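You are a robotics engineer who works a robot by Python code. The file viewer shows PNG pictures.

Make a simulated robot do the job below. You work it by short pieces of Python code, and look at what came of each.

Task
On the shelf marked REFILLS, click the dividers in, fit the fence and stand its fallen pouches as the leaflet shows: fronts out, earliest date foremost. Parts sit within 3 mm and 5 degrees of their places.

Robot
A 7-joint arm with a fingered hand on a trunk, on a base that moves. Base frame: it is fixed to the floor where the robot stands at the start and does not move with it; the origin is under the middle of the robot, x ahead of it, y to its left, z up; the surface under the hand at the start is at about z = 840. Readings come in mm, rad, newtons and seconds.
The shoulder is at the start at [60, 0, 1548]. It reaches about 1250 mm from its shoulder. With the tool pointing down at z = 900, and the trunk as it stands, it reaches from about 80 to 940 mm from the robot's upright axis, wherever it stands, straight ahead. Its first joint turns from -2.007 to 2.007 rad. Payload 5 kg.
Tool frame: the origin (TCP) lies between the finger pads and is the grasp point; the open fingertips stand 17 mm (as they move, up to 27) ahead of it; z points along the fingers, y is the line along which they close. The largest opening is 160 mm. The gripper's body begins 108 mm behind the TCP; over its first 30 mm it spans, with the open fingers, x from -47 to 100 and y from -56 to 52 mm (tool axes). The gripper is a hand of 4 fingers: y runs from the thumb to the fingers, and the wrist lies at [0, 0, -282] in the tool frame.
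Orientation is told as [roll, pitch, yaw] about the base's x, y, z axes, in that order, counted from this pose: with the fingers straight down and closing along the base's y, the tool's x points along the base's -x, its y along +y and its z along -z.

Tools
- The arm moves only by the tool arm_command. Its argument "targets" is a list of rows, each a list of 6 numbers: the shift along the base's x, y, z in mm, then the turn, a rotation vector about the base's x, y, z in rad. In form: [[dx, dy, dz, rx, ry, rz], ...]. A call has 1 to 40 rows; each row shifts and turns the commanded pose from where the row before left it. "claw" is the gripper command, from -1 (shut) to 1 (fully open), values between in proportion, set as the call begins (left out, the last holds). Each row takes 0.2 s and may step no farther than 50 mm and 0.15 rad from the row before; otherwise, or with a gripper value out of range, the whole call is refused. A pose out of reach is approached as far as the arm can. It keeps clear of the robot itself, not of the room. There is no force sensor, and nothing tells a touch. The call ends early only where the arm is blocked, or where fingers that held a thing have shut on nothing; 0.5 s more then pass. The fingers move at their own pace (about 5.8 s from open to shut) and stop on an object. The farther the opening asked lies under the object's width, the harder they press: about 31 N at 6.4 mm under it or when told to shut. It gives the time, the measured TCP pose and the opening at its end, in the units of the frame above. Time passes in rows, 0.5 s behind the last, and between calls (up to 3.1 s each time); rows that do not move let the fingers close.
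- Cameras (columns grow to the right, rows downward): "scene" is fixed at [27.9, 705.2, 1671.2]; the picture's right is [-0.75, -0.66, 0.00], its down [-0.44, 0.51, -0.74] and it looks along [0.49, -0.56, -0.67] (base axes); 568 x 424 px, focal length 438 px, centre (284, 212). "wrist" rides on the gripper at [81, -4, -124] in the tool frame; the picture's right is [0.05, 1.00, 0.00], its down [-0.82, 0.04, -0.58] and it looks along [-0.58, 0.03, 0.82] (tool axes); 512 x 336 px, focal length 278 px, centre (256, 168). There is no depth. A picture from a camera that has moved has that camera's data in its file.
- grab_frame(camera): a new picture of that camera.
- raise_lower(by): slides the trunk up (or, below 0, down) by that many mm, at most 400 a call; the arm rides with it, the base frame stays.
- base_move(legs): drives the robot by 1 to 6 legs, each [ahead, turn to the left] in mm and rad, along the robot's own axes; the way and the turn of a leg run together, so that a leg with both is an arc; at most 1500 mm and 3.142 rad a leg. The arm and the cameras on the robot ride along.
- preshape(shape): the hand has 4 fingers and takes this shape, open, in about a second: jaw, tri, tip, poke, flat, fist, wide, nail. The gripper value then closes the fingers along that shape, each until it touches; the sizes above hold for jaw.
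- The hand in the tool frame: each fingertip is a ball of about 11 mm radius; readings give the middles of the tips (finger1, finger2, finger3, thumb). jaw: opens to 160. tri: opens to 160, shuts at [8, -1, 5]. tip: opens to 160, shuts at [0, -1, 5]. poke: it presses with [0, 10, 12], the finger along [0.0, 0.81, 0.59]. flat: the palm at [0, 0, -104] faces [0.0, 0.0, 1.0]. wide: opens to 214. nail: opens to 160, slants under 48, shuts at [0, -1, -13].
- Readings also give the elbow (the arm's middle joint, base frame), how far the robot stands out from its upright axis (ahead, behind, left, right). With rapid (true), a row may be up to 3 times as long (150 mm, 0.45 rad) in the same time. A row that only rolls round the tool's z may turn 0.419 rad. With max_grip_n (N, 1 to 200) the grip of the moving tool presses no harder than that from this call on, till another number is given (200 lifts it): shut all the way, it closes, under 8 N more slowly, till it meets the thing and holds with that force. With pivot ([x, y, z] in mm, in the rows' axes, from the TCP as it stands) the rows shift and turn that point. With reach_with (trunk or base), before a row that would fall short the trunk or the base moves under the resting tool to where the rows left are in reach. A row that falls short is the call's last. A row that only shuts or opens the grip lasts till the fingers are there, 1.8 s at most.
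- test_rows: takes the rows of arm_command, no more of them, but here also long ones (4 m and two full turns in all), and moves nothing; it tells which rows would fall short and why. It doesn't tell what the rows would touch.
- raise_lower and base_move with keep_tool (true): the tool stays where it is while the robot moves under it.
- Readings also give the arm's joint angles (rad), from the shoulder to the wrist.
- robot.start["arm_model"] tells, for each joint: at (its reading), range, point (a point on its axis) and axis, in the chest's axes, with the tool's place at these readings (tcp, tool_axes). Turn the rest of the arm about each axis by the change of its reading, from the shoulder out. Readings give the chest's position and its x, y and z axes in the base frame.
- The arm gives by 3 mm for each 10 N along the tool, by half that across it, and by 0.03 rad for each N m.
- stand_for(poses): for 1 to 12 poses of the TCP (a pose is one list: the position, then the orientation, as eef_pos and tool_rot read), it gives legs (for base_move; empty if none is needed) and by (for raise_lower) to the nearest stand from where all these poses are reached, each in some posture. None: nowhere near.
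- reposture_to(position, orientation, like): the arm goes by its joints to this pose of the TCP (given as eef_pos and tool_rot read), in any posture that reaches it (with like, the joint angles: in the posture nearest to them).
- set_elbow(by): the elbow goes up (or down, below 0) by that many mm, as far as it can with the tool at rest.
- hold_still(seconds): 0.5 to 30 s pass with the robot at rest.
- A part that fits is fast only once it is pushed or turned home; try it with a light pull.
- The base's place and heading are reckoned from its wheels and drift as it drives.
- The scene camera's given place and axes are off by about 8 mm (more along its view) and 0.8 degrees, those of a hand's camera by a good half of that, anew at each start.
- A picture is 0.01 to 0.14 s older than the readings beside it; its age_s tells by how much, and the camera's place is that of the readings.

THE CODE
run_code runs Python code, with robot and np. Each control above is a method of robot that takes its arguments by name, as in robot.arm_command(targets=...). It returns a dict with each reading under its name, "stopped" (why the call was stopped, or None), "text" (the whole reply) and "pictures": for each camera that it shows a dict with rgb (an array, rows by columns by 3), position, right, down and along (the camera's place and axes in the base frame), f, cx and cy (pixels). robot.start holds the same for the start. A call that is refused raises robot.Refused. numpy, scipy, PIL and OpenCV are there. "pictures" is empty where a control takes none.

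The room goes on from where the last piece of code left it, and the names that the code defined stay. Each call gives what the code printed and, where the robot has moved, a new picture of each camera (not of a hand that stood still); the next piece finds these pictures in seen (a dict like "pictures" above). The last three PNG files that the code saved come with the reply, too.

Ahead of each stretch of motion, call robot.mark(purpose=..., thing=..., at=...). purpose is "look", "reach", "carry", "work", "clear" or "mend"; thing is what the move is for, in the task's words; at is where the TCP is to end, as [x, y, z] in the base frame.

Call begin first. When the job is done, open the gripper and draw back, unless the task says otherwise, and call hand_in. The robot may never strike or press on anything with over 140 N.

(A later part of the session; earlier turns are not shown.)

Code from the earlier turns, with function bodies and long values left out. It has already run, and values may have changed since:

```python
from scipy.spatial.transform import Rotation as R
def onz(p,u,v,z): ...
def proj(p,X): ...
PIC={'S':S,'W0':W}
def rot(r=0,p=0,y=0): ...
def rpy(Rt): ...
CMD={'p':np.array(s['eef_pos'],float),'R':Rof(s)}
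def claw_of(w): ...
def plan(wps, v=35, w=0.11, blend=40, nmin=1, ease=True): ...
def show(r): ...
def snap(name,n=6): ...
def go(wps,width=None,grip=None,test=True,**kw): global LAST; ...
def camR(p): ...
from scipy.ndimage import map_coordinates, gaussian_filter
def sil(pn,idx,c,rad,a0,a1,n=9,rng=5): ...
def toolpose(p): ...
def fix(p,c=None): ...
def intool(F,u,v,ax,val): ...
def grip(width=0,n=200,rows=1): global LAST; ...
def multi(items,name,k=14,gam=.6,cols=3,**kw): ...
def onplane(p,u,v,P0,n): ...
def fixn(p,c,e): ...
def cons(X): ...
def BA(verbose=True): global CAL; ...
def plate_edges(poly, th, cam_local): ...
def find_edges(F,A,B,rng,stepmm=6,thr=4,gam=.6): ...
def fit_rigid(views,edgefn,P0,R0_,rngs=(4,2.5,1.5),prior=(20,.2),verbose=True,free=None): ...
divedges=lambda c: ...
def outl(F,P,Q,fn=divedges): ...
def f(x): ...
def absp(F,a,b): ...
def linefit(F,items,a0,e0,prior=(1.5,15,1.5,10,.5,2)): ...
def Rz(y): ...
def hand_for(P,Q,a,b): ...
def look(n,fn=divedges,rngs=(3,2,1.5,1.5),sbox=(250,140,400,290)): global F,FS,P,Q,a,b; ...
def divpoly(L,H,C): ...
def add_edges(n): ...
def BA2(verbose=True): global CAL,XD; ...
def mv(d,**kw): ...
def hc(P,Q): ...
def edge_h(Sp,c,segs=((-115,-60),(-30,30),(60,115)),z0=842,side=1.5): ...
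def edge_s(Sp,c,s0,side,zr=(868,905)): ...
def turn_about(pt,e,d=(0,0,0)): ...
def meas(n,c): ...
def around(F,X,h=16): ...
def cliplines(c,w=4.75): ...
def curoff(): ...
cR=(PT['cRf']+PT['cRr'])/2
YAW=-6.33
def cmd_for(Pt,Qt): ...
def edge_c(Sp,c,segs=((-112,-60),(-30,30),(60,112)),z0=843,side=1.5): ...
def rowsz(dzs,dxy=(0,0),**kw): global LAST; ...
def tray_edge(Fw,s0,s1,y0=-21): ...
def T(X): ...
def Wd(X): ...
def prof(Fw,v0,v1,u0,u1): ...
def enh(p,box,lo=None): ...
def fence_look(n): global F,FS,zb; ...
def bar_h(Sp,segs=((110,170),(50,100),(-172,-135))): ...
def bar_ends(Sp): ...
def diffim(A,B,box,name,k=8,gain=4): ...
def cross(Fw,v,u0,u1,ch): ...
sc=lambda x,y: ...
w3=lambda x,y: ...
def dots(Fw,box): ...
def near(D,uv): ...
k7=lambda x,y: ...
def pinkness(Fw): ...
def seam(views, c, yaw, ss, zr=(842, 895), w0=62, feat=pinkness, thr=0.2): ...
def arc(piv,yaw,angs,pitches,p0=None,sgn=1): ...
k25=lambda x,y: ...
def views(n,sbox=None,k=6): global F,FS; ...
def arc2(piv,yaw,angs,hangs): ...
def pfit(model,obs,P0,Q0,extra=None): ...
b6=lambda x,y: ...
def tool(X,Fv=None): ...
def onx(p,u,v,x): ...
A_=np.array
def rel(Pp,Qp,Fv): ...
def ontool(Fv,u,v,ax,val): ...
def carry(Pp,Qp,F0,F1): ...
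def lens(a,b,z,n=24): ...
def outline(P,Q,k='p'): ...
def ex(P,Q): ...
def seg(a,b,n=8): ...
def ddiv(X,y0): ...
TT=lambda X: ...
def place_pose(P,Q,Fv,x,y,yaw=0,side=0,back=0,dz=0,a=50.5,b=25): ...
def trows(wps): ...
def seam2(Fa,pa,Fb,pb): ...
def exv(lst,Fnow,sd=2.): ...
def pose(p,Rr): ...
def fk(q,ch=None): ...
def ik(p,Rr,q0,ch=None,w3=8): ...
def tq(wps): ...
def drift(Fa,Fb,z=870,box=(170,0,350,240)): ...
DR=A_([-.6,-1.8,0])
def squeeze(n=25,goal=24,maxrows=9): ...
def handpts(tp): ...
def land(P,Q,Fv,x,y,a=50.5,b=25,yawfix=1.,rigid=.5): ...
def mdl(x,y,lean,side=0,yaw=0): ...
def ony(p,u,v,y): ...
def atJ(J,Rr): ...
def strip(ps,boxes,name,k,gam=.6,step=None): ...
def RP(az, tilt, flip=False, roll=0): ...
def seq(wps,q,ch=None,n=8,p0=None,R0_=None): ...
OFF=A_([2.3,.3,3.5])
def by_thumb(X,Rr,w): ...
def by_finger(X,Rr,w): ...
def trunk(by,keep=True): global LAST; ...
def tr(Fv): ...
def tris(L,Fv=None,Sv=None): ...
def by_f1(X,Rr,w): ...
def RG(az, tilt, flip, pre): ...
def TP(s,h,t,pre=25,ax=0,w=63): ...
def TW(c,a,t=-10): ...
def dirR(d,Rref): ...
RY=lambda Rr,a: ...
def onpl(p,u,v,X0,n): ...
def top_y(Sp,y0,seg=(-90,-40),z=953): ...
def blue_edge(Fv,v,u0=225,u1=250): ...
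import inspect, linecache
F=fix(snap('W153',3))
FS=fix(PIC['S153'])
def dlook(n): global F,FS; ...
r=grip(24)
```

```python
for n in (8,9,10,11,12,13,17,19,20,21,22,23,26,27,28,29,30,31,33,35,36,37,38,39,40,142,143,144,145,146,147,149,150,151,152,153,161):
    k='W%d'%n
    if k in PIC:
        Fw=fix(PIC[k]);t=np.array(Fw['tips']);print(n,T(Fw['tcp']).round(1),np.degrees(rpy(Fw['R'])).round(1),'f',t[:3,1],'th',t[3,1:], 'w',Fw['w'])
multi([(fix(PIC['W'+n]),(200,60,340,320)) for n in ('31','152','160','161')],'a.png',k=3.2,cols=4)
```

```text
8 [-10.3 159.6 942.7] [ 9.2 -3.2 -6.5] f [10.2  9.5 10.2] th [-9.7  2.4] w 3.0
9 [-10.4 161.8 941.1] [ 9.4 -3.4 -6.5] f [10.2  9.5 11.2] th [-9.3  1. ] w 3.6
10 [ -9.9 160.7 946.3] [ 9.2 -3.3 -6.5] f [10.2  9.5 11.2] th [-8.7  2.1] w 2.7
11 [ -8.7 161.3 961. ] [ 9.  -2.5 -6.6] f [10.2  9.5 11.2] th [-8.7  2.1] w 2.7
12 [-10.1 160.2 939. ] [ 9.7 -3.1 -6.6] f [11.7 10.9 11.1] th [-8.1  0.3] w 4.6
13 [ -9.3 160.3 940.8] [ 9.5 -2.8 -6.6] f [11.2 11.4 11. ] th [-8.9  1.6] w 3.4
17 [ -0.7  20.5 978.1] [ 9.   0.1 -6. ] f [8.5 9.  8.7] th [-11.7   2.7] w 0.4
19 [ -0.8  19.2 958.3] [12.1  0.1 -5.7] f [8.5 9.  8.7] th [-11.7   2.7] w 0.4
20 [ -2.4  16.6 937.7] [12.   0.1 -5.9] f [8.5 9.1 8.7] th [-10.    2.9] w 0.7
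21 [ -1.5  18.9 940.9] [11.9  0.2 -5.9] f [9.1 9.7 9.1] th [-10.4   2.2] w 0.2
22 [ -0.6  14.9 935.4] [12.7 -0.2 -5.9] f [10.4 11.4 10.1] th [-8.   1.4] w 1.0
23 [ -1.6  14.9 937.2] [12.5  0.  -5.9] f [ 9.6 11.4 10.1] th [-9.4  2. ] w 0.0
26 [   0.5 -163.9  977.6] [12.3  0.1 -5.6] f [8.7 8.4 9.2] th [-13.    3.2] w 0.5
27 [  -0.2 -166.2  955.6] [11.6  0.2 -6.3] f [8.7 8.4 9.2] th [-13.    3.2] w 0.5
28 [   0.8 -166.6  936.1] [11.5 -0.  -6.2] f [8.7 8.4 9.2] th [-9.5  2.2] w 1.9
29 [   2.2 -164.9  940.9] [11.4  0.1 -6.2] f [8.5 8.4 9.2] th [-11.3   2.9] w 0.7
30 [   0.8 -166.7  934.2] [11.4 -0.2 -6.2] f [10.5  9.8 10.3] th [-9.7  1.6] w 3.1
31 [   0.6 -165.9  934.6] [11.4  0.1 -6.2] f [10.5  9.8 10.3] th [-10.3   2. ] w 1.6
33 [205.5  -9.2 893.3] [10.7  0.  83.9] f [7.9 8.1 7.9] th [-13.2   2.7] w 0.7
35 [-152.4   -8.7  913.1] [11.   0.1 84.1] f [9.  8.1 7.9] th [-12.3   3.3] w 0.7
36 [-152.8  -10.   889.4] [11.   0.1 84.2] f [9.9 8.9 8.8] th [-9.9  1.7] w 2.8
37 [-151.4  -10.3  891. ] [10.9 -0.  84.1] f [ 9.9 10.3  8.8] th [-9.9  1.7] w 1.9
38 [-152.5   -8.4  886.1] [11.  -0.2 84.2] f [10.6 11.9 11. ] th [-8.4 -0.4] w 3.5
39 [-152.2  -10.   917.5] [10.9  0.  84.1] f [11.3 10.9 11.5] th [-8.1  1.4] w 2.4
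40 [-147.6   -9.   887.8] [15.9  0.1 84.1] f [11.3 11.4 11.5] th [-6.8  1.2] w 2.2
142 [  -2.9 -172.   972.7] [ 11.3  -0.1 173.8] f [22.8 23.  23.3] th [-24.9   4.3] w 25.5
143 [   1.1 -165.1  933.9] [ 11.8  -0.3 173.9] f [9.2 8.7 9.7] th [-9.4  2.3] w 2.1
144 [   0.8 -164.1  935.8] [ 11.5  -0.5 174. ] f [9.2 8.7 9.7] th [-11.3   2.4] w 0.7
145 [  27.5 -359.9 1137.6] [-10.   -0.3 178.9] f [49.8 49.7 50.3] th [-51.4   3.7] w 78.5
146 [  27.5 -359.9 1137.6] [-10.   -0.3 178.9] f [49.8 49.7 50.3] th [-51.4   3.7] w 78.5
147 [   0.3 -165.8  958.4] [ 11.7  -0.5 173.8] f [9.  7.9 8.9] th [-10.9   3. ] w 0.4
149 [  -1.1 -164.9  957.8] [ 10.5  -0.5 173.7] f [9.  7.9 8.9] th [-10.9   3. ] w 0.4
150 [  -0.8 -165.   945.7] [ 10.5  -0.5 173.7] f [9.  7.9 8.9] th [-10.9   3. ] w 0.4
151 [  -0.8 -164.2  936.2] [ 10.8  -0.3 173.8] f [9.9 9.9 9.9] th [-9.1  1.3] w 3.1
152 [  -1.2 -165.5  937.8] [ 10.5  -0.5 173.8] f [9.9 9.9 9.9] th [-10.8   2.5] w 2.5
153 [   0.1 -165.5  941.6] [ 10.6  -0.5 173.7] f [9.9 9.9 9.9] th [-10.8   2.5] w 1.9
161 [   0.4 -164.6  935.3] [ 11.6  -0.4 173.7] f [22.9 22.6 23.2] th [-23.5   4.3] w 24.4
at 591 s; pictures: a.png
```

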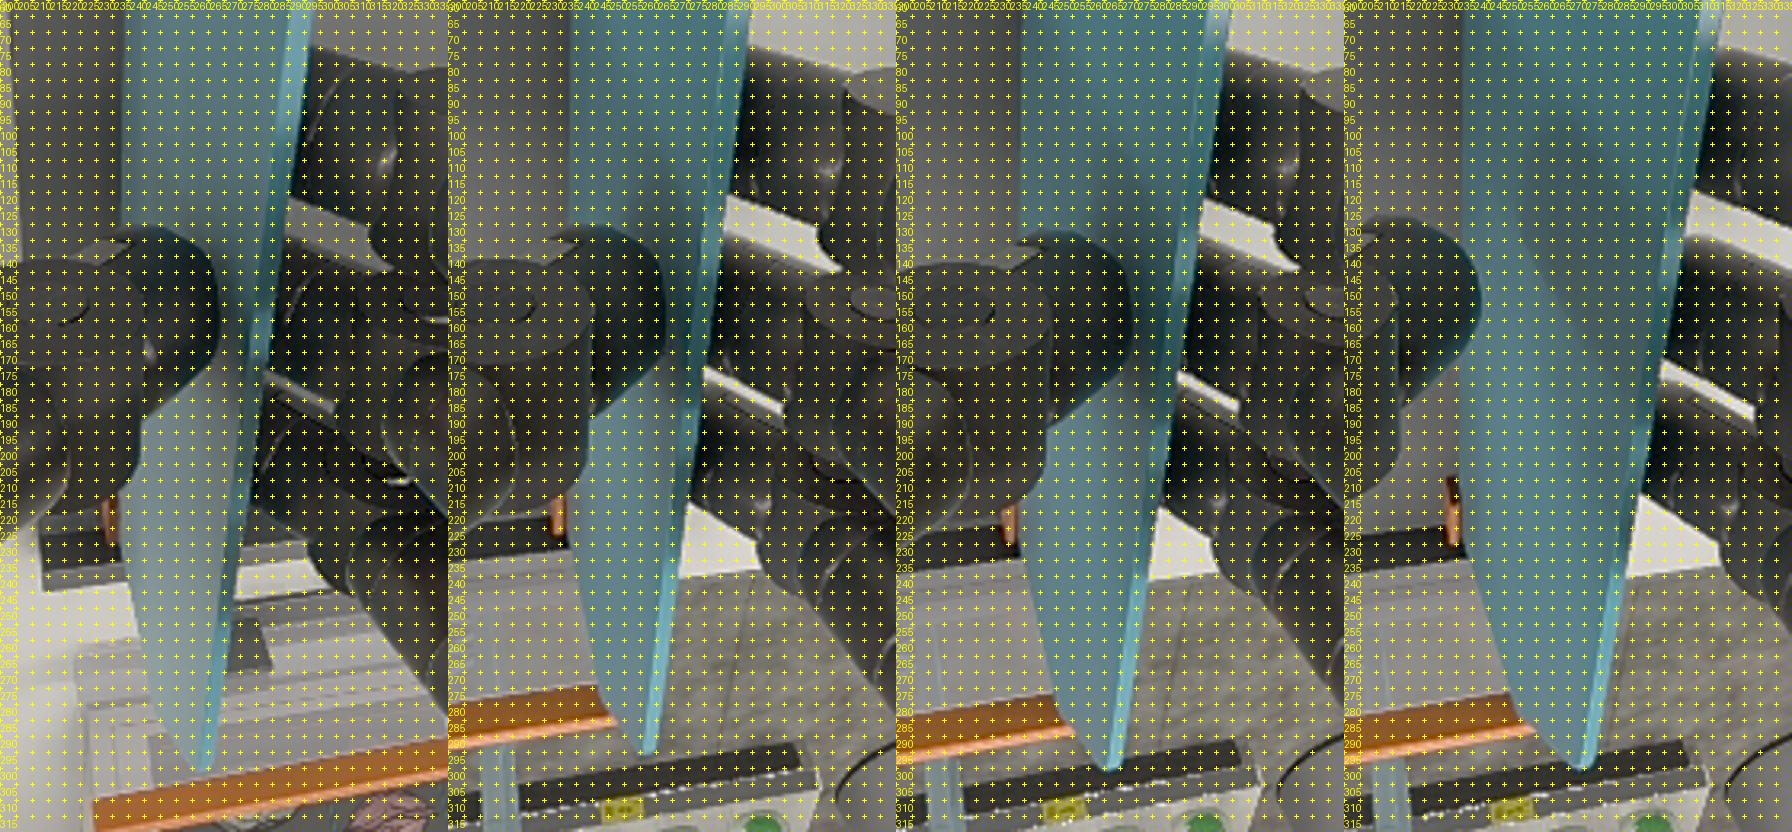

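```python
def top_c(Sp,y0,seg,z=953,h=14):
    Fs=fix(Sp);im=Fs['rgb'].astype(float);g=(im[...,2]+im[...,1])/2-im[...,0]
    ys=y0+np.arange(-h,h,.1);X=np.array([Wd([x,0,z]) for x in np.arange(*seg,1.)])[None]+ys[:,None,None]*Rz(YAW).apply([0,1,0])
    uv=proj(Fs,X);f=map_coordinates(g,[uv[...,1]-.5,uv[...,0]-.5],order=1).mean(1);hh=(f[:30].mean()+f[-30:].mean())/2;return round(float(ys[np.abs(f-hh).argmin()]),1)
for n in (8,9,10,12,13,14,17,20,24,31,43): print('L',n,top_c(PIC['S%d'%n],163,(-98,-60)),top_c(PIC['S%d'%n],163,(70,98)))
for n in (20,21,22,23,24,26,31,43): print('M',n,top_c(PIC['S%d'%n],18,(-98,-60)),top_c(PIC['S%d'%n],18,(70,98)))
for n in (28,29,30,31,32,43,110,125,128,130,133,135,136,137,143,144,145,151,152,153,154,155,158,159,160,161): print('R',n,top_c(PIC['S%d'%n],-164,(-98,-60)),top_c(PIC['S%d'%n],-164,(70,98)),top_y(PIC['S%d'%n],-150,(70,98)))
```

```text
L 8 159.8 161.8
L 9 161.1 164.6
L 10 159.0 161.3
L 12 161.7 164.1
L 13 161.7 164.2
L 14 162.1 163.3
L 17 161.7 163.9
L 20 161.7 163.9
L 24 162.2 163.1
L 31 162.3 163.4
L 43 161.6 162.4
M 20 16.7 20.3
M 21 15.5 20.3
M 22 16.8 19.7
M 23 16.7 19.9
M 24 17.5 18.5
M 26 16.6 18.7
M 31 16.4 18.6
M 43 16.4 17.2
R 28 -164.3 -164.5 -157.3
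R 29 -169.8 -167.7 -170.9
R 30 -164.3 -164.7 -174.4
R 31 -164.1 -164.7 -158.3
R 32 -165.0 -165.9 -161.1
R 43 -163.8 -165.9 -161.0
R 110 -162.9 -165.8 -161.6
R 125 -164.4 -163.8 -163.2
R 128 -162.9 -165.4 -161.5
R 130 -162.8 -165.4 -161.6
R 133 -163.4 -164.3 -162.0
R 135 -163.3 -165.2 -161.4
R 136 -160.0 -161.7 -157.4
R 137 -170.9 -172.1 -170.2
R 143 -166.1 -164.4 -162.6
R 144 -166.0 -163.7 -163.0
R 145 -158.8 -159.1 -153.5
R 151 -168.2 -167.1 -162.5
R 152 -168.2 -167.1 -162.4
R 153 -172.7 -169.2 -168.7
R 154 -170.5 -167.9 -164.4
R 155 -172.9 -169.5 -168.3
R 158 -168.1 -167.3 -162.7
R 159 -168.2 -167.3 -162.8
R 160 -168.0 -167.4 -162.7
R 161 -173.3 -170.1 -170.1
at 591 s; pictures: none, as the robot has not moved
```

```python
import cv2
def shift(A,B,box):
    a=A['rgb'][box[1]:box[3],box[0]:box[2]].astype(np.float32).mean(2);b=B['rgb'][box[1]:box[3],box[0]:box[2]].astype(np.float32).mean(2)
    M=np.eye(2,3,dtype=np.float32)
    try: cc,M=cv2.findTransformECC(a,b,M,cv2.MOTION_TRANSLATION,(3,100,1e-6),None,3)
    except Exception as e: return None
    return np.round([M[0,2],M[1,2],cc],2)
wb={'midclip':(25,225,60,262),'pouch':(425,10,490,100),'fence':(175,270,225,310),'floor':(160,310,240,336),'divtop':(275,0,325,50),'thumb':(190,140,250,190),'fing':(325,75,385,110)}
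sb={'ring':(378,90,412,112),'wrist':(372,55,420,90),'thumb':(372,140,394,166),'divF':(400,162,432,190),'divR':(346,136,372,160)}
for a,b in (('157','158'),('158','159'),('159','160'),('160','161'),('151','152'),('152','153'),('143','144'),('30','31')):
    print(a,b,'W',{k:shift(PIC['W'+a],PIC['W'+b],v) for k,v in wb.items()})
    print('    S',{k:shift(PIC['S'+a],PIC['S'+b],v) for k,v in sb.items()})
for b in ('143','144','151','152','154','158','159','160'): print(b,{k:shift(PIC['S151'],PIC['S'+b],sb[k]) for k in ('divF','divR')},shift(PIC['S130'],PIC['S'+b],(344,134,364,162)),shift(PIC['S130'],PIC['S'+b],(420,178,438,192)))
X=Wd([0,-163,950]);print('px per mm y',proj(FS,Wd([0,-162,950]))-proj(FS,X),'z',proj(FS,Wd([0,-163,951]))-proj(FS,X),'x',proj(FS,Wd([1,-163,950]))-proj(FS,X))
```

```text
157 158 W {'midclip': None, 'pouch': array([7.95, 1.6 , 0.94]), 'fence': None, 'floor': array([-0.19,  2.89,  0.95]), 'divtop': array([ 9.64, -8.61,  0.99]), 'thumb': array([2.37, 1.46, 0.97]), 'fing': array([3.26, 0.08, 0.99])}
    S {'ring': array([-1.15,  3.95,  0.98]), 'wrist': array([-1.37,  3.95,  0.94]), 'thumb': array([-0.62,  2.3 ,  0.93]), 'divF': array([-0.65,  0.51,  0.99]), 'divR': array([-0.17,  0.56,  0.97])}
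158 159 W {'midclip': array([ 1.81, -3.91,  0.98]), 'pouch': array([-0.04, -0.33,  0.97]), 'fence': array([ 0.82, -3.23,  0.97]), 'floor': array([ 0.64, -1.89,  0.97]), 'divtop': array([-3.07, -2.4 ,  1.  ]), 'thumb': array([-0.72, -0.55,  0.99]), 'fing': array([-1.49, -0.08,  0.99])}
    S {'ring': array([ 0.37, -1.42,  0.97]), 'wrist': array([ 0.36, -1.2 ,  0.96]), 'thumb': array([ 0.18, -0.5 ,  0.97]), 'divF': array([-0.05, -0.09,  1.  ]), 'divR': array([ 0.  , -0.03,  1.  ])}
159 160 W {'midclip': array([ 0.37, -0.75,  0.98]), 'pouch': array([-0.05, -0.07,  1.  ]), 'fence': array([ 0.1 , -0.57,  0.99]), 'floor': array([ 0.11, -0.29,  0.98]), 'divtop': array([-0.96,  0.08,  1.  ]), 'thumb': array([-0.16, -0.12,  0.99]), 'fing': array([-0.51, -0.01,  1.  ])}
    S {'ring': array([ 0.18, -0.42,  0.98]), 'wrist': array([ 0.04, -0.21,  0.99]), 'thumb': array([ 0.05, -0.1 ,  1.  ]), 'divF': array([-0.  , -0.01,  1.  ]), 'divR': array([ 0.01, -0.02,  1.  ])}
160 161 W {'midclip': None, 'pouch': array([-1.84,  0.33,  0.97]), 'fence': array([-0.24,  0.13,  0.99]), 'floor': array([-0.91,  0.1 ,  0.91]), 'divtop': array([ 17.96, -22.86,   0.98]), 'thumb': None, 'fing': array([27.03,  2.06,  0.99])}
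    S {'ring': array([ 0.27, -0.19,  0.98]), 'wrist': array([ 0.38, -0.2 ,  0.97]), 'thumb': array([ 0.39, -0.9 ,  0.77]), 'divF': array([ 1.28, -0.46,  0.97]), 'divR': array([ 0.58, -0.39,  0.96])}
151 152 W {'midclip': array([ 0.91, -2.35,  0.98]), 'pouch': array([-0.61, -0.59,  0.98]), 'fence': array([ 0.21, -2.15,  0.98]), 'floor': array([ 0.27, -1.39,  0.96]), 'divtop': array([-2.12, -2.58,  0.97]), 'thumb': array([-1.17, -0.31,  0.96]), 'fing': array([-1.06, -0.01,  1.  ])}
    S {'ring': array([ 0.26, -0.83,  0.98]), 'wrist': array([ 0.09, -0.75,  0.99]), 'thumb': array([ 0.21, -0.35,  0.98]), 'divF': array([-0.01, -0.04,  1.  ]), 'divR': array([ 0.  , -0.01,  1.  ])}
152 153 W {'midclip': array([ 0.41, -2.18,  0.98]), 'pouch': array([-4.69, -0.41,  0.95]), 'fence': array([-0.58, -2.69,  0.95]), 'floor': array([-0.18, -0.57,  0.98]), 'divtop': array([0.15, 3.12, 0.99]), 'thumb': array([ 0.04, -0.03,  1.  ]), 'fing': array([-0.06,  0.02,  1.  ])}
    S {'ring': array([ 0.15, -1.24,  0.98]), 'wrist': array([ 0.16, -1.23,  0.98]), 'thumb': array([ 0.31, -1.21,  0.96]), 'divF': array([ 0.89, -0.38,  0.99]), 'divR': array([ 0.25, -0.43,  0.96])}
143 144 W {'midclip': array([ 1.23, -3.17,  0.97]), 'pouch': array([-1.03, -0.61,  0.98]), 'fence': array([ 0.81, -2.68,  0.98]), 'floor': array([ 0.26, -1.26,  0.97]), 'divtop': array([-3.02, -1.41,  0.98]), 'thumb': array([-1.21, -0.75,  0.98]), 'fing': array([-1.51, -0.03,  1.  ])}
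    S {'ring': array([ 0.32, -0.86,  0.98]), 'wrist': array([ 0.32, -0.96,  0.98]), 'thumb': array([ 0.2 , -0.43,  0.98]), 'divF': array([0.01, 0.02, 1.  ]), 'divR': array([ 0.03, -0.  ,  1.  ])}
30 31 W {'midclip': None, 'pouch': array([-1.93, -0.04,  1.  ]), 'fence': array([15.81, -5.53,  0.79]), 'floor': array([-0.19, -0.77,  1.  ]), 'divtop': array([-2.86,  0.43,  0.97]), 'thumb': array([-1.06, -0.28,  0.97]), 'fing': array([-1.21, -0.02,  1.  ])}
    S {'ring': array([-0.04, -0.46,  0.97]), 'wrist': array([-0.1 , -0.43,  0.98]), 'thumb': array([-0.04, -0.34,  0.97]), 'divF': array([-0.01,  0.  ,  1.  ]), 'divR': array([-0.03, -0.02,  1.  ])}
143 {'divF': array([-0.38, -0.06,  0.99]), 'divR': array([-0.11,  0.09,  0.99])} [0.03 0.02 1.  ] [0.05 0.85 0.98]
144 {'divF': array([-0.34, -0.02,  1.  ]), 'divR': array([-0.08,  0.08,  0.99])} [0.05 0.02 1.  ] [0.01 0.71 0.98]
151 {'divF': array([-0., -0.,  1.]), 'divR': array([-0.,  0.,  1.])} [0.07 0.01 1.  ] [0.1  0.09 0.99]
152 {'divF': array([-0.01, -0.04,  1.  ]), 'divR': array([ 0.  , -0.01,  1.  ])} [ 0.07 -0.    1.  ] [0.12 0.18 0.99]
154 {'divF': array([ 0.26, -0.31,  0.98]), 'divR': array([ 0.15, -0.1 ,  1.  ])} [0.15 0.01 1.  ] [ 0.25 -0.13  0.91]
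158 {'divF': array([-0.03, -0.12,  1.  ]), 'divR': array([-0.08,  0.04,  0.99])} [ 0.   -0.01  1.  ] [ 0.02 -0.13  0.99]
159 {'divF': array([-0.05, -0.21,  1.  ]), 'divR': array([-0.09,  0.02,  0.99])} [ 0.01 -0.01  1.  ] [0.05 0.06 0.98]
160 {'divF': array([-0.06, -0.21,  1.  ]), 'divR': array([-0.09,  0.  ,  0.99])} [ 0. -0.  1.] [-0.05 -0.26  0.99]
px per mm y [-0.22  0.14] z [ 0.05 -0.29] x [-0.29 -0.15]
at 591 s; pictures: none, as the robot has not moved
```

```python
robot.mark(purpose='mend',thing='right divider',at=[477,-251,938])
r=go([(CMD['p']+Rz(YAW).apply([0,-1.9,3.5]),None)],nmin=1,ease=False)
r=grip(0)
dlook('162')
def dsh(n,ref='151'):
    print(n,'vs',ref,{k:shift(PIC['S'+ref],PIC['S'+n],sb[k]) for k in ('divF','divR','ring')},'vs130',shift(PIC['S130'],PIC['S'+n],(344,134,364,162)),top_y(PIC['S'+n],-150,(70,98)))
dsh('162')
print([T(onz(F,blue_edge(F,v),v,843.5)).round(1) for v in (5,60,118)])
```

```text
t 591.2 pos [477.2, -252.5, 939.1] rpy [ 11.52  -0.34 173.66] w 24.6 stop None
   cmd [ 480.12 -250.4   940.7 ] [ 11.55   0.   173.67] q [0.618, 1.419, 0.262, 1.754, 1.325, -0.456, -0.223] elbow [395.6, -276.2, 1657.8] chest [-80.0, -0.8, 1626.3]
t 592.7 pos [477.3, -252.5, 938.6] rpy [ 11.52  -0.4  173.61] w 0.2 stop None
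   cmd [ 480.12 -250.4   940.7 ] [ 11.55   0.   173.67] q [0.618, 1.419, 0.262, 1.754, 1.325, -0.454, -0.223] elbow [395.6, -276.2, 1657.8] chest [-79.7, -0.9, 1626.3]
[[29.4, 7.8, 5.9], [0.3, 7.9, 6.1], [-30.4, 7.9, 6.8], [-0.1, -13.6, 3.3]]
162 [  -0.35 -166.26  937.69] off [-3.36 -2.13 -3.01] [845.3, 846.4, 844.2] [140.25, 138.0] -160.5 -162.1
162 vs 151 {'divF': array([-0.01, -0.19,  1.  ]), 'divR': array([-0.13, -0.  ,  0.99]), 'ring': array([-0.98, -0.37,  0.97])} vs130 [-0.12 -0.04  1.  ] -163.4
[array([  57.3, -164.5,  843.5]), array([  23.1, -164.8,  843.5]), array([ -22.2, -164.7,  843.5])]
at 593 s; pictures: scene, wrist
```

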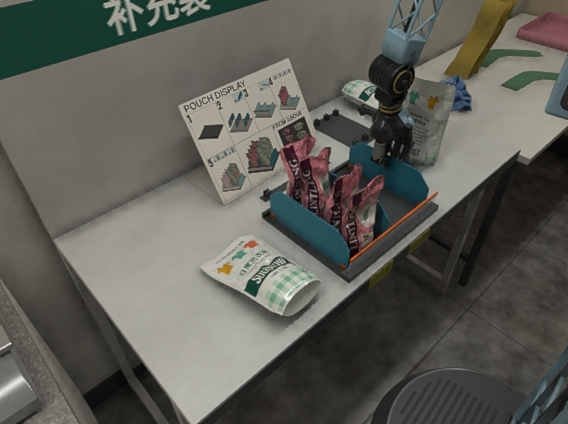

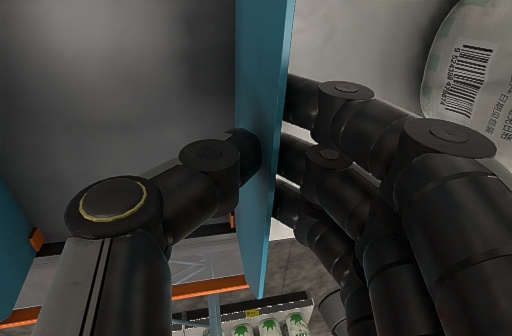

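```python
p1=CMD['p']+Rz(YAW).apply([-.3,.6,13])
r=go([(p1,None),(np.r_[p1[:2],929.5],None)],v=4.5,blend=0)
dlook('163');dsh('163');print(r['fingertips'])
r=rowsz([3.5,4,2.2,.9])
dlook('164');dsh('164');dsh('164','163');print(r['fingertips'])
for a,b in (('162','163'),('163','164'),('162','164')):
    print(a,b,'W',{k:shift(PIC['W'+a],PIC['W'+b],v) for k,v in wb.items()})
```

```text
t 594.9 pos [475.5, -251.7, 935.5] rpy [ 11.57   0.   173.49] w 0.2 stop None
   cmd [ 479.88 -249.77  929.5 ] [ 11.55   0.   173.67] q [0.614, 1.426, 0.258, 1.747, 1.314, -0.452, -0.211] elbow [393.4, -279.0, 1657.7] chest [-82.6, 0.3, 1627.7]
163 [  -1.26 -164.9   934.76] off [-3.88 -1.31  5.26] [842.9, 844.9, 843.0] [139.5, 137.25] -157.1 -161.3
163 vs 151 {'divF': array([-0.23,  0.08,  1.  ]), 'divR': array([-0.11,  0.07,  0.99]), 'ring': array([-0.72,  1.02,  0.98])} vs130 [-0.02 -0.03  1.  ] -162.4
[[30.1, 7.1, 6.3], [0.0, 6.9, 5.3], [-30.5, 7.4, 4.4], [-0.3, -11.8, 3.1]]
t 596.2 pos [477.0, -252.5, 938.1] rpy [ 11.52  -0.34 173.55] w 0.2 stop None
   cmd [ 479.88 -249.77  940.1 ] [ 11.55   0.   173.67] q [0.614, 1.417, 0.258, 1.756, 1.319, -0.45, -0.215] elbow [393.7, -275.5, 1660.9] chest [-80.0, -1.2, 1626.9]
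164 [  -0.14 -165.59  938.77] off [-2.85 -2.11 -1.33] [846.5, 847.4, 845.4] [139.5, 137.75] -161.7 -163.6
164 vs 151 {'divF': array([ 0.31, -0.38,  0.97]), 'divR': array([-0.  , -0.18,  1.  ]), 'ring': array([-0.41, -0.45,  0.94])} vs130 [-0.02 -0.04  1.  ] -165.1
164 vs 163 {'divF': array([ 0.67, -0.46,  0.99]), 'divR': array([ 0.14, -0.23,  0.99]), 'ring': array([ 0.27, -1.54,  0.97])} vs130 [-0.02 -0.04  1.  ] -165.1
[[30.1, 7.1, 6.3], [0.0, 6.9, 5.3], [-30.5, 7.4, 4.4], [-0.3, -11.8, 3.1]]
162 163 W {'midclip': array([-1.51,  3.27,  0.97]), 'pouch': array([ 3.29, -0.4 ,  0.93]), 'fence': array([-0.21,  3.47,  0.94]), 'floor': array([0.38, 1.73, 0.97]), 'divtop': array([ 2.78, -0.41,  0.98]), 'thumb': array([1.46, 1.06, 0.96]), 'fing': array([ 0.16, -0.04,  1.  ])}
163 164 W {'midclip': array([ 1.64, -3.97,  0.99]), 'pouch': array([-3.6 , -0.96,  0.97]), 'fence': array([-0.03, -4.17,  0.95]), 'floor': array([-0.05, -1.32,  0.97]), 'divtop': array([-1.43, -1.25,  0.99]), 'thumb': array([-0.36, -0.26,  0.97]), 'fing': array([-0.34,  0.01,  1.  ])}
162 164 W {'midclip': array([ 0.01, -0.58,  0.99]), 'pouch': array([-0.2 , -1.33,  0.97]), 'fence': array([ 0.37, -0.71,  0.97]), 'floor': array([0.45, 0.37, 0.95]), 'divtop': array([ 1.3 , -0.23,  0.97]), 'thumb': array([1.19, 0.8 , 0.99]), 'fing': array([-0.13, -0.03,  1.  ])}
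at 596 s; pictures: scene, wrist
```

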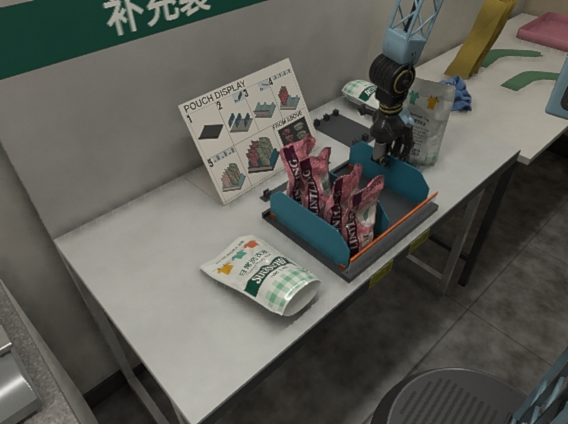

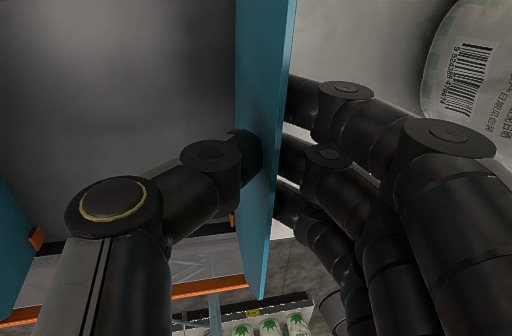

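```python
from scipy.optimize import least_squares
def gray(p): return cv2.cvtColor(p['rgb'].astype(np.uint8),cv2.COLOR_RGB2GRAY)
ref=fix(PIC['W152']);g0=gray(ref)
def feats(box,n=25):
    m=np.zeros_like(g0);m[box[1]:box[3],box[0]:box[2]]=255
    return cv2.goodFeaturesToTrack(g0,n,.05,4,mask=m)[:,0]
ny=Rz(YAW).apply([0,1,0]);nx=Rz(YAW).apply([1,0,0])
U=[];X=[];grp=[]
for uv in feats((428,20,500,105),20): U.append(uv);X.append(onplane(ref,uv[0]+.5,uv[1]+.5,Wd([30,-320,900]),ny));grp.append(0)
for uv in feats((28,218,55,252),4): U.append(uv);X.append(onz(ref,uv[0]+.5,uv[1]+.5,850));grp.append(1)
for uv in feats((228,214,238,232),2): U.append(uv);X.append(onz(ref,uv[0]+.5,uv[1]+.5,855));grp.append(2)
for uv in feats((150,305,320,330),14): U.append(uv);X.append(onz(ref,uv[0]+.5,uv[1]+.5,200));grp.append(3)
U=np.array(U,np.float32);X=np.array(X);grp=np.array(grp)
cm={'149':(478.85,-250.44,960.3),'150':(479.44,-250.51,949),'151':(479.44,-250.51,925),'152':(479.44,-250.51,941),'153':(479.44,-250.51,943.1),'154':(479.79,-250.14,922.5),'155':(479.79,-250.14,939.8),'157':(480.32,-248.1,942),'158':(480.43,-247.11,918.5),'159':(480.33,-247.91,937),'160':(480.33,-247.91,939),'161':(480.33,-248.51,937.2),'162':(480.12,-250.4,940.7),'163':(479.88,-249.77,929.5),'164':(479.88,-249.77,940.1)}
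def handpose(n):
    g1=gray(PIC['W'+n]);Fn=fix(PIC['W'+n]);init=(proj(Fn,X)-.5).astype(np.float32)
    U1,st,er=cv2.calcOpticalFlowPyrLK(g0,g1,U.reshape(-1,1,2),init.reshape(-1,1,2).copy(),winSize=(11,11),maxLevel=1,flags=cv2.OPTFLOW_USE_INITIAL_FLOW)
    U1=U1[:,0]+.5;ok=st[:,0]>0;w=np.where(grp==1,2.,1.)
    def res(x):
        Xr=R.from_rotvec(x[3:]/1000).inv().apply(X-ref['tcp']-x[:3])+ref['tcp']
        return ((proj(ref,Xr)-U1)*w[:,None])[ok].ravel()
    s=least_squares(res,np.r_[Fn['tcp']-ref['tcp'],0,0,0],loss='cauchy',f_scale=.3)
    return ref['tcp']+s.x[:3],s.x[3:],np.median(np.abs(s.fun))
for n in cm:
    p,rv,e=handpose(n);print(n,'off',Rz(-YAW).apply(p-cm[n]).round(2),'z',p[2].round(2),'rot',rv.round(1),'err',e.round(2),'edge',edge_c(PIC['S'+n],cR))
```

```text
149 off [-2.69 -2.33 -1.58] z 958.72 rot [ 0.5 -0.9  0.7] err 0.23 edge [854.3, 853.8, 857.1]
150 off [-3.12 -2.51 -2.23] z 946.77 rot [ 0.  -0.3 -0.4] err 0.18 edge [849.7, 849.9, 849.9]
151 off [-3.16 -1.17 11.43] z 936.43 rot [-3.7 -2.4 -0.1] err 0.08 edge [843.0, 844.9, 843.1]
152 off [-3.25 -1.5  -3.23] z 937.77 rot [0. 0. 0.] err 0.0 edge [843.0, 844.8, 842.8]
153 off [-2.64 -2.84 -2.18] z 940.92 rot [ 0.4  0.2 -0.9] err 0.12 edge [846.3, 847.4, 845.6]
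154 off [-2.99 -2.02 12.47] z 934.97 rot [-7.1 -2.2 -0.4] err 0.07 edge [843.6, 845.2, 843.1]
155 off [-2.4  -3.03 -1.46] z 938.34 rot [-1.4  0.2 -0.5] err 0.1 edge [845.2, 846.1, 843.7]
157 off [-2.56 -3.8  -1.71] z 940.29 rot [-19.1   1.8  -1.1] err 0.08 edge [846.9, 847.7, 845.8]
158 off [-2.82 -2.13 14.37] z 932.87 rot [-30.2  -1.4  -2.3] err 0.13 edge [843.3, 844.9, 842.9]
159 off [-2.93 -1.45 -2.39] z 934.61 rot [-22.7   2.1  -1.1] err 0.07 edge [843.4, 845.0, 843.2]
160 off [-2.97 -1.68 -4.05] z 934.95 rot [-20.4   2.1  -1.1] err 0.08 edge [843.5, 845.0, 842.9]
161 off [-2.7  -2.43 -2.28] z 934.92 rot [-21.7   1.7  -1.8] err 0.12 edge [844.2, 845.4, 843.0]
162 off [-2.68 -2.52 -2.43] z 938.27 rot [-18.7   1.8  -1.6] err 0.08 edge [845.3, 846.4, 844.2]
163 off [-3.27 -2.94  5.69] z 935.19 rot [-20.4  -2.2  -3.1] err 0.1 edge [842.9, 844.9, 843.0]
164 off [-3.1  -3.3  -1.24] z 938.86 rot [-18.6   0.3  -2.2] err 0.11 edge [846.5, 847.4, 845.4]
at 596 s; pictures: none, as the robot has not moved
```

```python
p1=CMD['p']+Rz(YAW).apply([.1,.4,14])
r=go([(p1,None),(np.r_[p1[:2],924.5],None)],v=4.5,blend=0)
dlook('165');dsh('165');print(r['fingertips'])
def hoff(n):
    cm[n]=CMD['p'].copy();p,rv,e=handpose(n);o=Rz(-YAW).apply(p-cm[n]);print(n,'off',o.round(2),'z',p[2].round(2),'rot',rv.round(1),'err',e.round(2));return p,o
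p_,o_=hoff('165')
d=o_[2]+1.9;t=1.0
zc=p_[2]+.1*(d+t)-1.9-t;print('deflection',d,'cmd for light pull',zc)
```

```text
t 598.8 pos [475.1, -251.4, 932.5] rpy [ 11.57  -0.11 173.49] w 1.3 stop None
   cmd [ 480.03 -249.38  924.5 ] [ 11.55   0.   173.67] q [0.616, 1.435, 0.262, 1.74, 1.314, -0.457, -0.215] elbow [395.0, -282.0, 1655.7] chest [-83.5, 1.2, 1628.1]
165 [  -1.   -165.45  932.32] off [-3.83 -2.27  7.82] [843.1, 844.9, 842.9] [139.5, 137.5] -157.3 -194.8
165 vs 151 {'divF': array([-0.24,  0.02,  1.  ]), 'divR': array([-0.12,  0.12,  0.99]), 'ring': array([-1.19,  2.  ,  0.96])} vs130 [-0.   -0.02  1.  ] -162.5
[[30.3, 8.5, 5.9], [0.5, 7.4, 5.9], [-29.7, 8.4, 4.4], [0.0, -10.9, 2.3]]
165 off [-3.07 -2.71  8.61] z 933.11 rot [-21.   -1.6  -3.5] err 0.08
deflection 10.512075451638928 cmd for light pull 931.3632829968028
at 599 s; pictures: scene, wrist
```

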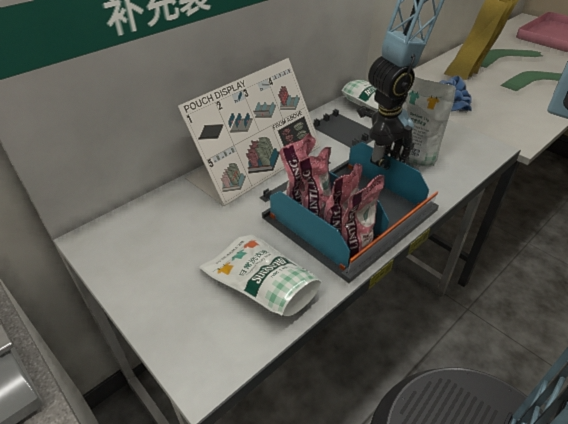

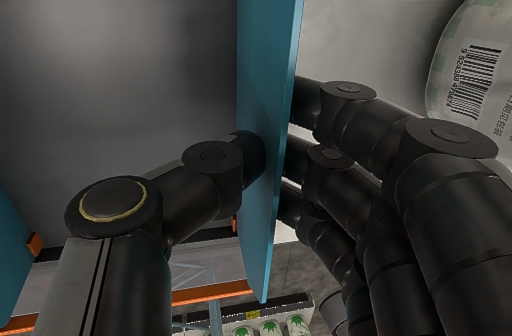

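```python
r=rowsz([3.5,4.5,2.8,1.3,.6])
dlook('166');dsh('166','165');print(r['fingertips'])
p_,o_=hoff('166')
```

```text
t 599.9 pos [476.1, -252.6, 934.9] rpy [ 11.52  -0.29 173.55] w 0.5 stop None
   cmd [ 480.03 -249.38  937.2 ] [ 11.55   0.   173.67] q [0.616, 1.428, 0.262, 1.747, 1.316, -0.454, -0.215] elbow [392.7, -276.3, 1657.6] chest [-81.1, -0.6, 1627.9]
166 [  -0.89 -164.57  933.95] off [-3.62 -1.4  -3.25] [842.9, 844.8, 842.6] [139.5, 137.75] -157.4 -161.3
166 vs 165 {'divF': array([-0.01, -0.03,  1.  ]), 'divR': array([ 0.03, -0.01,  1.  ]), 'ring': array([ 0.03, -0.54,  0.99])} vs130 [-0.03 -0.01  1.  ] -163.1
[[29.4, 9.5, 5.5], [0.2, 8.1, 7.4], [-30.5, 8.9, 6.5], [0.0, -10.9, 2.3]]
166 off [-3.25 -2.49 -3.09] z 934.11 rot [-18.3   0.5  -2.2] err 0.11
at 600 s; pictures: scene, wrist
```

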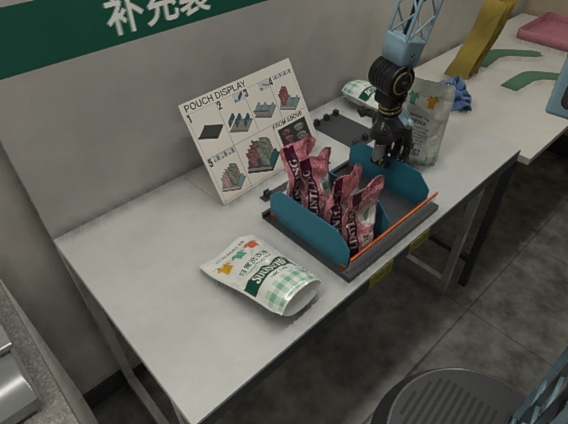

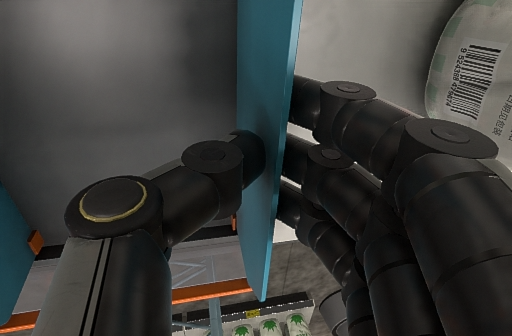

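```python
robot.mark(purpose='clear',thing='right divider',at=[477,-252,995])
r=grip(20)
dlook('167');dsh('167','166')
p_,o_=hoff('167')
```

```text
t 601.6 pos [477.1, -252.5, 934.6] rpy [ 11.52  -0.29 173.66] w 20.7 stop None
   cmd [ 480.03 -249.38  937.2 ] [ 11.55   0.   173.67] q [0.616, 1.428, 0.26, 1.745, 1.323, -0.454, -0.222] elbow [392.6, -279.7, 1655.6] chest [-81.0, -0.6, 1628.2]
[[30.1, 19.8, 6.2], [0.6, 20.2, 6.2], [-29.9, 19.6, 7.4], [-0.4, -23.3, 3.4]]
167 [   1.56 -164.63  934.82] off [-1.19 -1.73 -2.38] [843.0, 844.8, 842.9] [139.5, 137.75] -157.5 -161.2
167 vs 166 {'divF': array([0.03, 0.05, 1.  ]), 'divR': array([-0.04,  0.01,  1.  ]), 'ring': array([-0.26, -0.52,  0.99])} vs130 [-0.01 -0.02  1.  ] -163.1
167 off [-2.25 -3.74 -2.15] z 935.05 rot [-19.1   1.7  -1. ] err 0.09
at 602 s; pictures: scene, wrist
```

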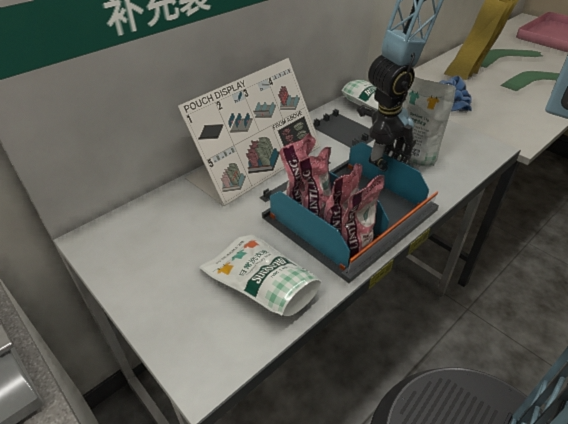

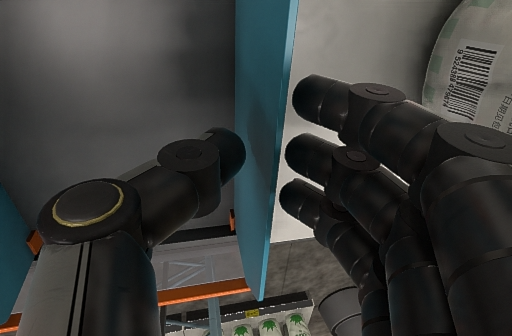

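```python
Rf=rot(11.5,0,YAW+90.3)
robot.mark(purpose='mend',thing='fence',at=[float(round(x)) for x in Wd([-153,-45,893])])
wps=[(CMD['p']+[0,0,55],None),(A_(Wd([-120,-80,1000])),Rf),(A_(Wd([-158,-50,945])),Rf)]
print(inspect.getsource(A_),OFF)
go(wps,v=30,w=.14,blend=20,test='only')
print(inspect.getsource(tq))
```

```text
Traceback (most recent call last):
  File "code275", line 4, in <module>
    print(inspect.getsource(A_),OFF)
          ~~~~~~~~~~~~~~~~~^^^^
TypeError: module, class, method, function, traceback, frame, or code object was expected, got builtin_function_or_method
at 602 s; pictures: none, as the robot has not moved
```

```python
print(OFF,DR)
wps=[(CMD['p']+[0,0,55],None),(Wd([-120,-80,1000])+OFF,Rf),(Wd([-158,-50,945])+OFF,Rf)]
go(wps,v=30,w=.14,blend=20,test='only')
```

```text
[2.3 0.3 3.5] [-0.6 -1.8  0. ]
17 every row is in reach
fingertips at the last pose, as now bent (base frame): [[308.0, -150.0, 945.0], [311.0, -120.0, 945.0], [314.0, -90.0, 944.0], [354.0, -125.0, 938.0]]
at 602 s; pictures: scene, wrist
```

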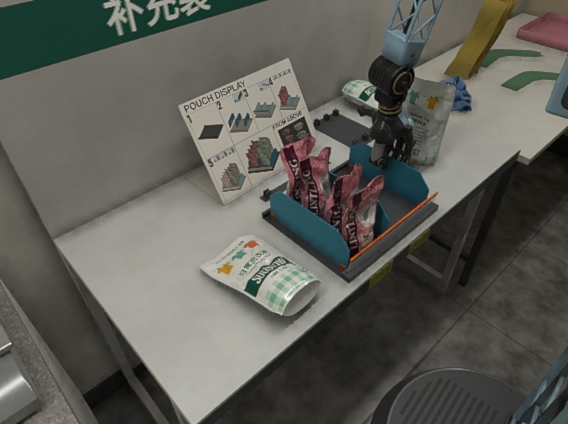

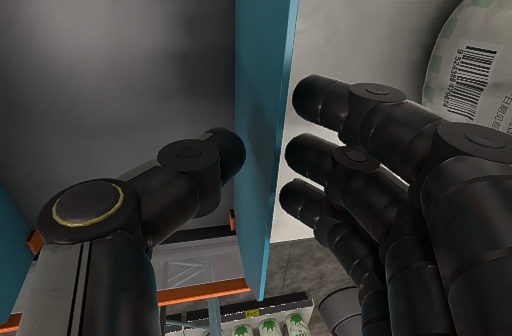

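```python
wps=[(CMD['p']+[0,0,66],None),(Wd([-120,-80,1000])+OFF,Rf),(Wd([-158,-50,942])+OFF,Rf)]
r=go(wps,v=30,w=.14,blend=18)
views('168',sbox=(300,110,470,290),k=5.5);dsh('168','167');print(F['tcp']-CMD['p'],bar_h(PIC['S168']))
```

```text
t 605.7 pos [330.9, -120.5, 942.8] rpy [11.69 -0.23 84.05] w 20.5 stop None
   cmd [ 335.19 -119.29  945.5 ] [11.5  -0.   83.97] q [0.668, 1.445, 0.325, 2.002, 1.34, -0.426, 1.377] elbow [381.2, -297.2, 1646.9] chest [-80.7, 0.0, 1626.4]
tcp [ 331.96 -120.82  943.14] [-158.79  -51.32  943.14] sd 4.464475472753436
168 vs 167 {'divF': None, 'divR': array([-0.02,  0.08,  1.  ]), 'ring': None} vs130 [-0.04 -0.01  1.  ] -161.6
code62:6: RuntimeWarning: invalid value encountered in scalar divide
  uv=proj(Fs,X);f=map_coordinates(g,[uv[...,1]-.5,uv[...,0]-.5],order=1).mean(1);out.append(round(float((f*zs).sum()/f.sum()),2))
[-3.23 -1.53 -2.36] [900.9, 899.15, nan]
at 606 s; pictures: scene, wrist, b.png, a.png
```

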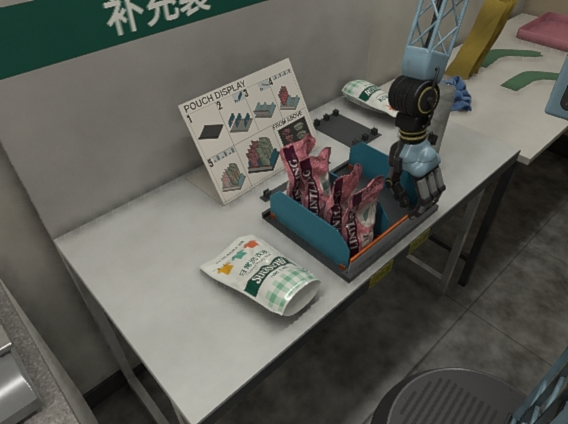

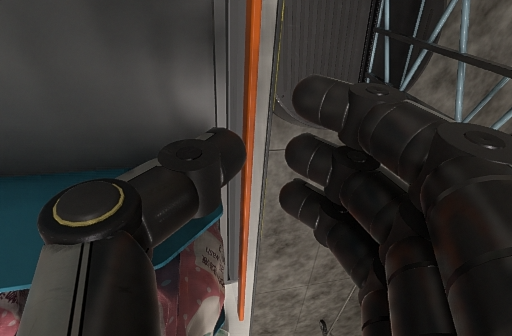

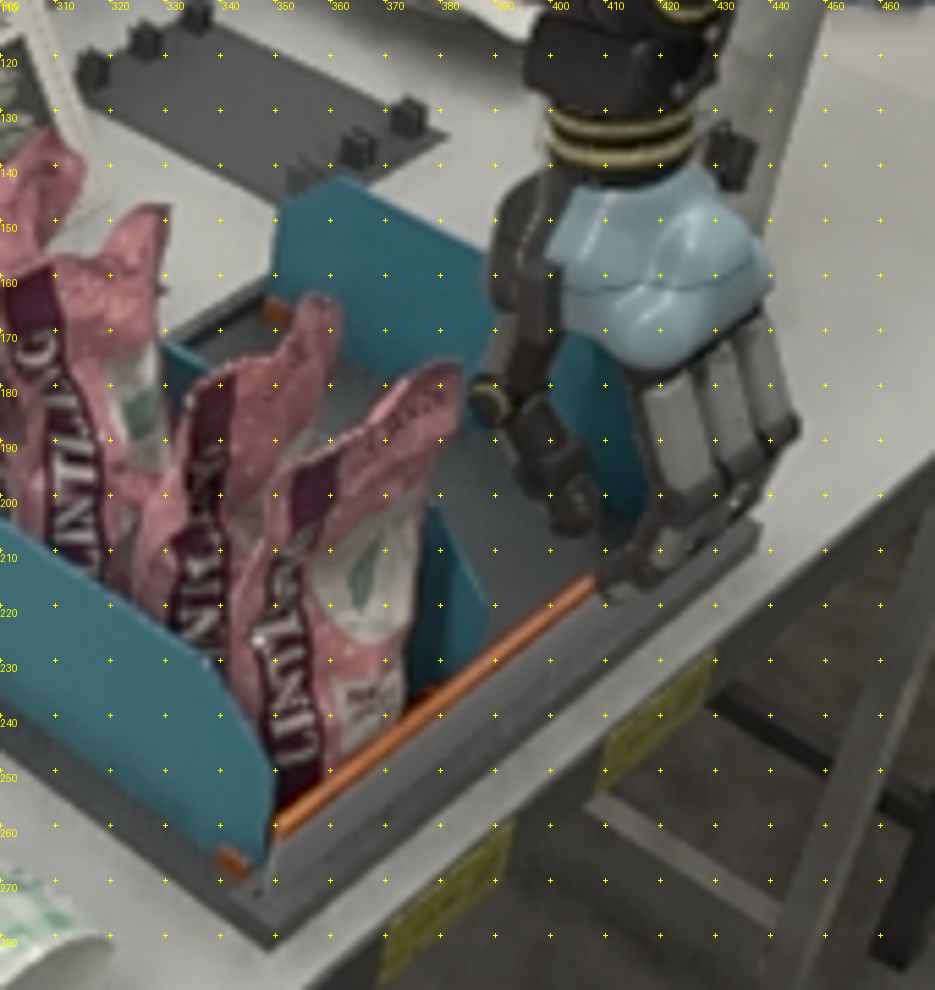

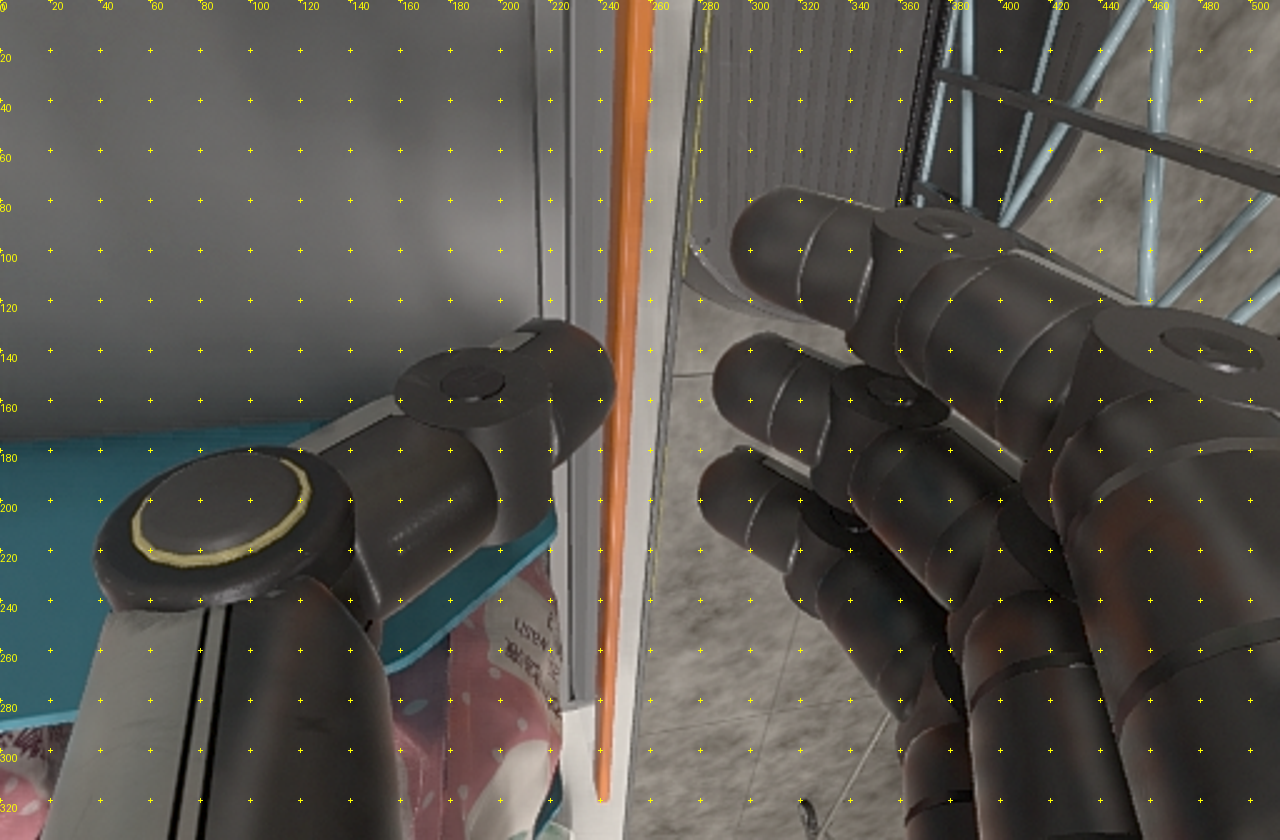

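```python
F=fix(snap('W169',4));print(F['sd'],T(F['tcp']),F['tcp']-CMD['p'])
prof(F,2,8,208,290);prof(F,100,106,208,280);prof(F,268,274,215,265)
print('bar',[T(onz(F,*uv,908)).round(1) for uv in ((247,5),(250,5),(261.3,5),(244.3,103),(255.3,103),(238,319),(243.3,319))])
print('rail',[T(onz(F,*uv,859.3)).round(1) for uv in ((214,5),(227,5),(229,5),(241,5),(216,103),(226.5,103),(228,280),(232,280))])
print('mid bottom',[T(onz(F,*uv,843.5)).round(1) for uv in ((2,177),(60,173),(125,168.5))],'top',[T(onz(F,*uv,953)).round(1) for uv in ((2,286),(28,284),(2,291.5),(28,289.5))])
multi([(F,(205,0,290,50)),(F,(210,260,260,330)),(F,(0,270,50,310)),(F,(0,160,60,195))],'a.png',k=10,cols=2)
```

```text
1.3713692838400926 [-158.79  -51.32  943.14] [-3.23 -1.53 -2.36]
2 208:58 209:57 210:57 211:51 212:42 213:41 214:84 215:77 216:77 217:77 218:77 219:77 220:77 221:76 222:76 223:77 224:81 225:49 226:37 227:37 228:80 229:103 230:73 231:72 232:73 233:73 234:73 235:74 236:73 237:73 238:76 239:77 240:77 241:78 242:78 243:78 244:78 245:80 246:64 247:57 248:59 249:58 250:56 251:61 252:81 253:90 254:114 255:102 256:101 257:101 258:101 259:102 260:95 261:85 262:122 263:121 264:124 265:121 266:120 267:121 268:122 269:124 270:127 271:129 272:130 273:132 274:137 275:136 276:130 277:41 278:48 279:67 280:62 281:59 282:54 283:118 284:59 285:57 286:62 287:62 288:63 289:63
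100 208:105 209:104 210:103 211:102 212:102 213:104 214:99 215:29 216:60 217:124 218:115 219:113 220:113 221:113 222:112 223:112 224:114 225:124 226:42 227:37 228:82 229:107 230:77 231:74 232:74 233:71 234:74 235:74 236:75 237:81 238:81 239:81 240:82 241:83 242:86 243:60 244:48 245:51 246:50 247:50 248:78 249:88 250:121 251:98 252:99 253:100 254:94 255:87 256:117 257:117 258:114 259:117 260:119 261:121 262:122 263:124 264:126 265:126 266:131 267:127 268:103 269:30 270:80 271:62 272:58 273:66 274:74 275:44 276:45 277:56 278:84 279:70
268 215:68 216:80 217:105 218:104 219:95 220:92 221:74 222:84 223:92 224:110 225:112 226:117 227:76 228:46 229:89 230:80 231:78 232:78 233:78 234:90 235:93 236:95 237:101 238:71 239:54 240:52 241:62 242:106 243:123 244:119 245:108 246:148 247:185 248:183 249:183 250:184 251:184 252:182 253:188 254:115 255:78 256:96 257:81 258:97 259:94 260:94 261:96 262:98 263:101 264:104
bar [array([-153.2, -114.5,  908. ]), array([-154.7, -114.5,  908. ]), array([-160.1, -114.7,  908. ]), array([-153.5,  -66.6,  908. ]), array([-159.9,  -66.5,  908. ]), array([-154.4,  173.7,  908. ]), array([-160.1,  175.9,  908. ])]
rail [array([-142.3, -109.6,  859.3]), array([-150.2, -109.9,  859.3]), array([-151.4, -110. ,  859.3]), array([-158.8, -110.3,  859.3]), array([-141.8,  -47.3,  859.3]), array([-149.5,  -47.1,  859.3]), array([-150.2,  176.1,  859.3]), array([-155. ,  177.4,  859.3])]
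mid bottom [array([ 25.3,  15. , 843.5]), array([-15.3,  15.1, 843.5]), array([-64.6,  15.3, 843.5])] top [array([-26.9,   5.7, 953. ]), array([-37.6,   7. , 953. ]), array([-25.2,   9.9, 953. ]), array([-36. ,  11.4, 953. ])]
at 606 s; pictures: a.png
```

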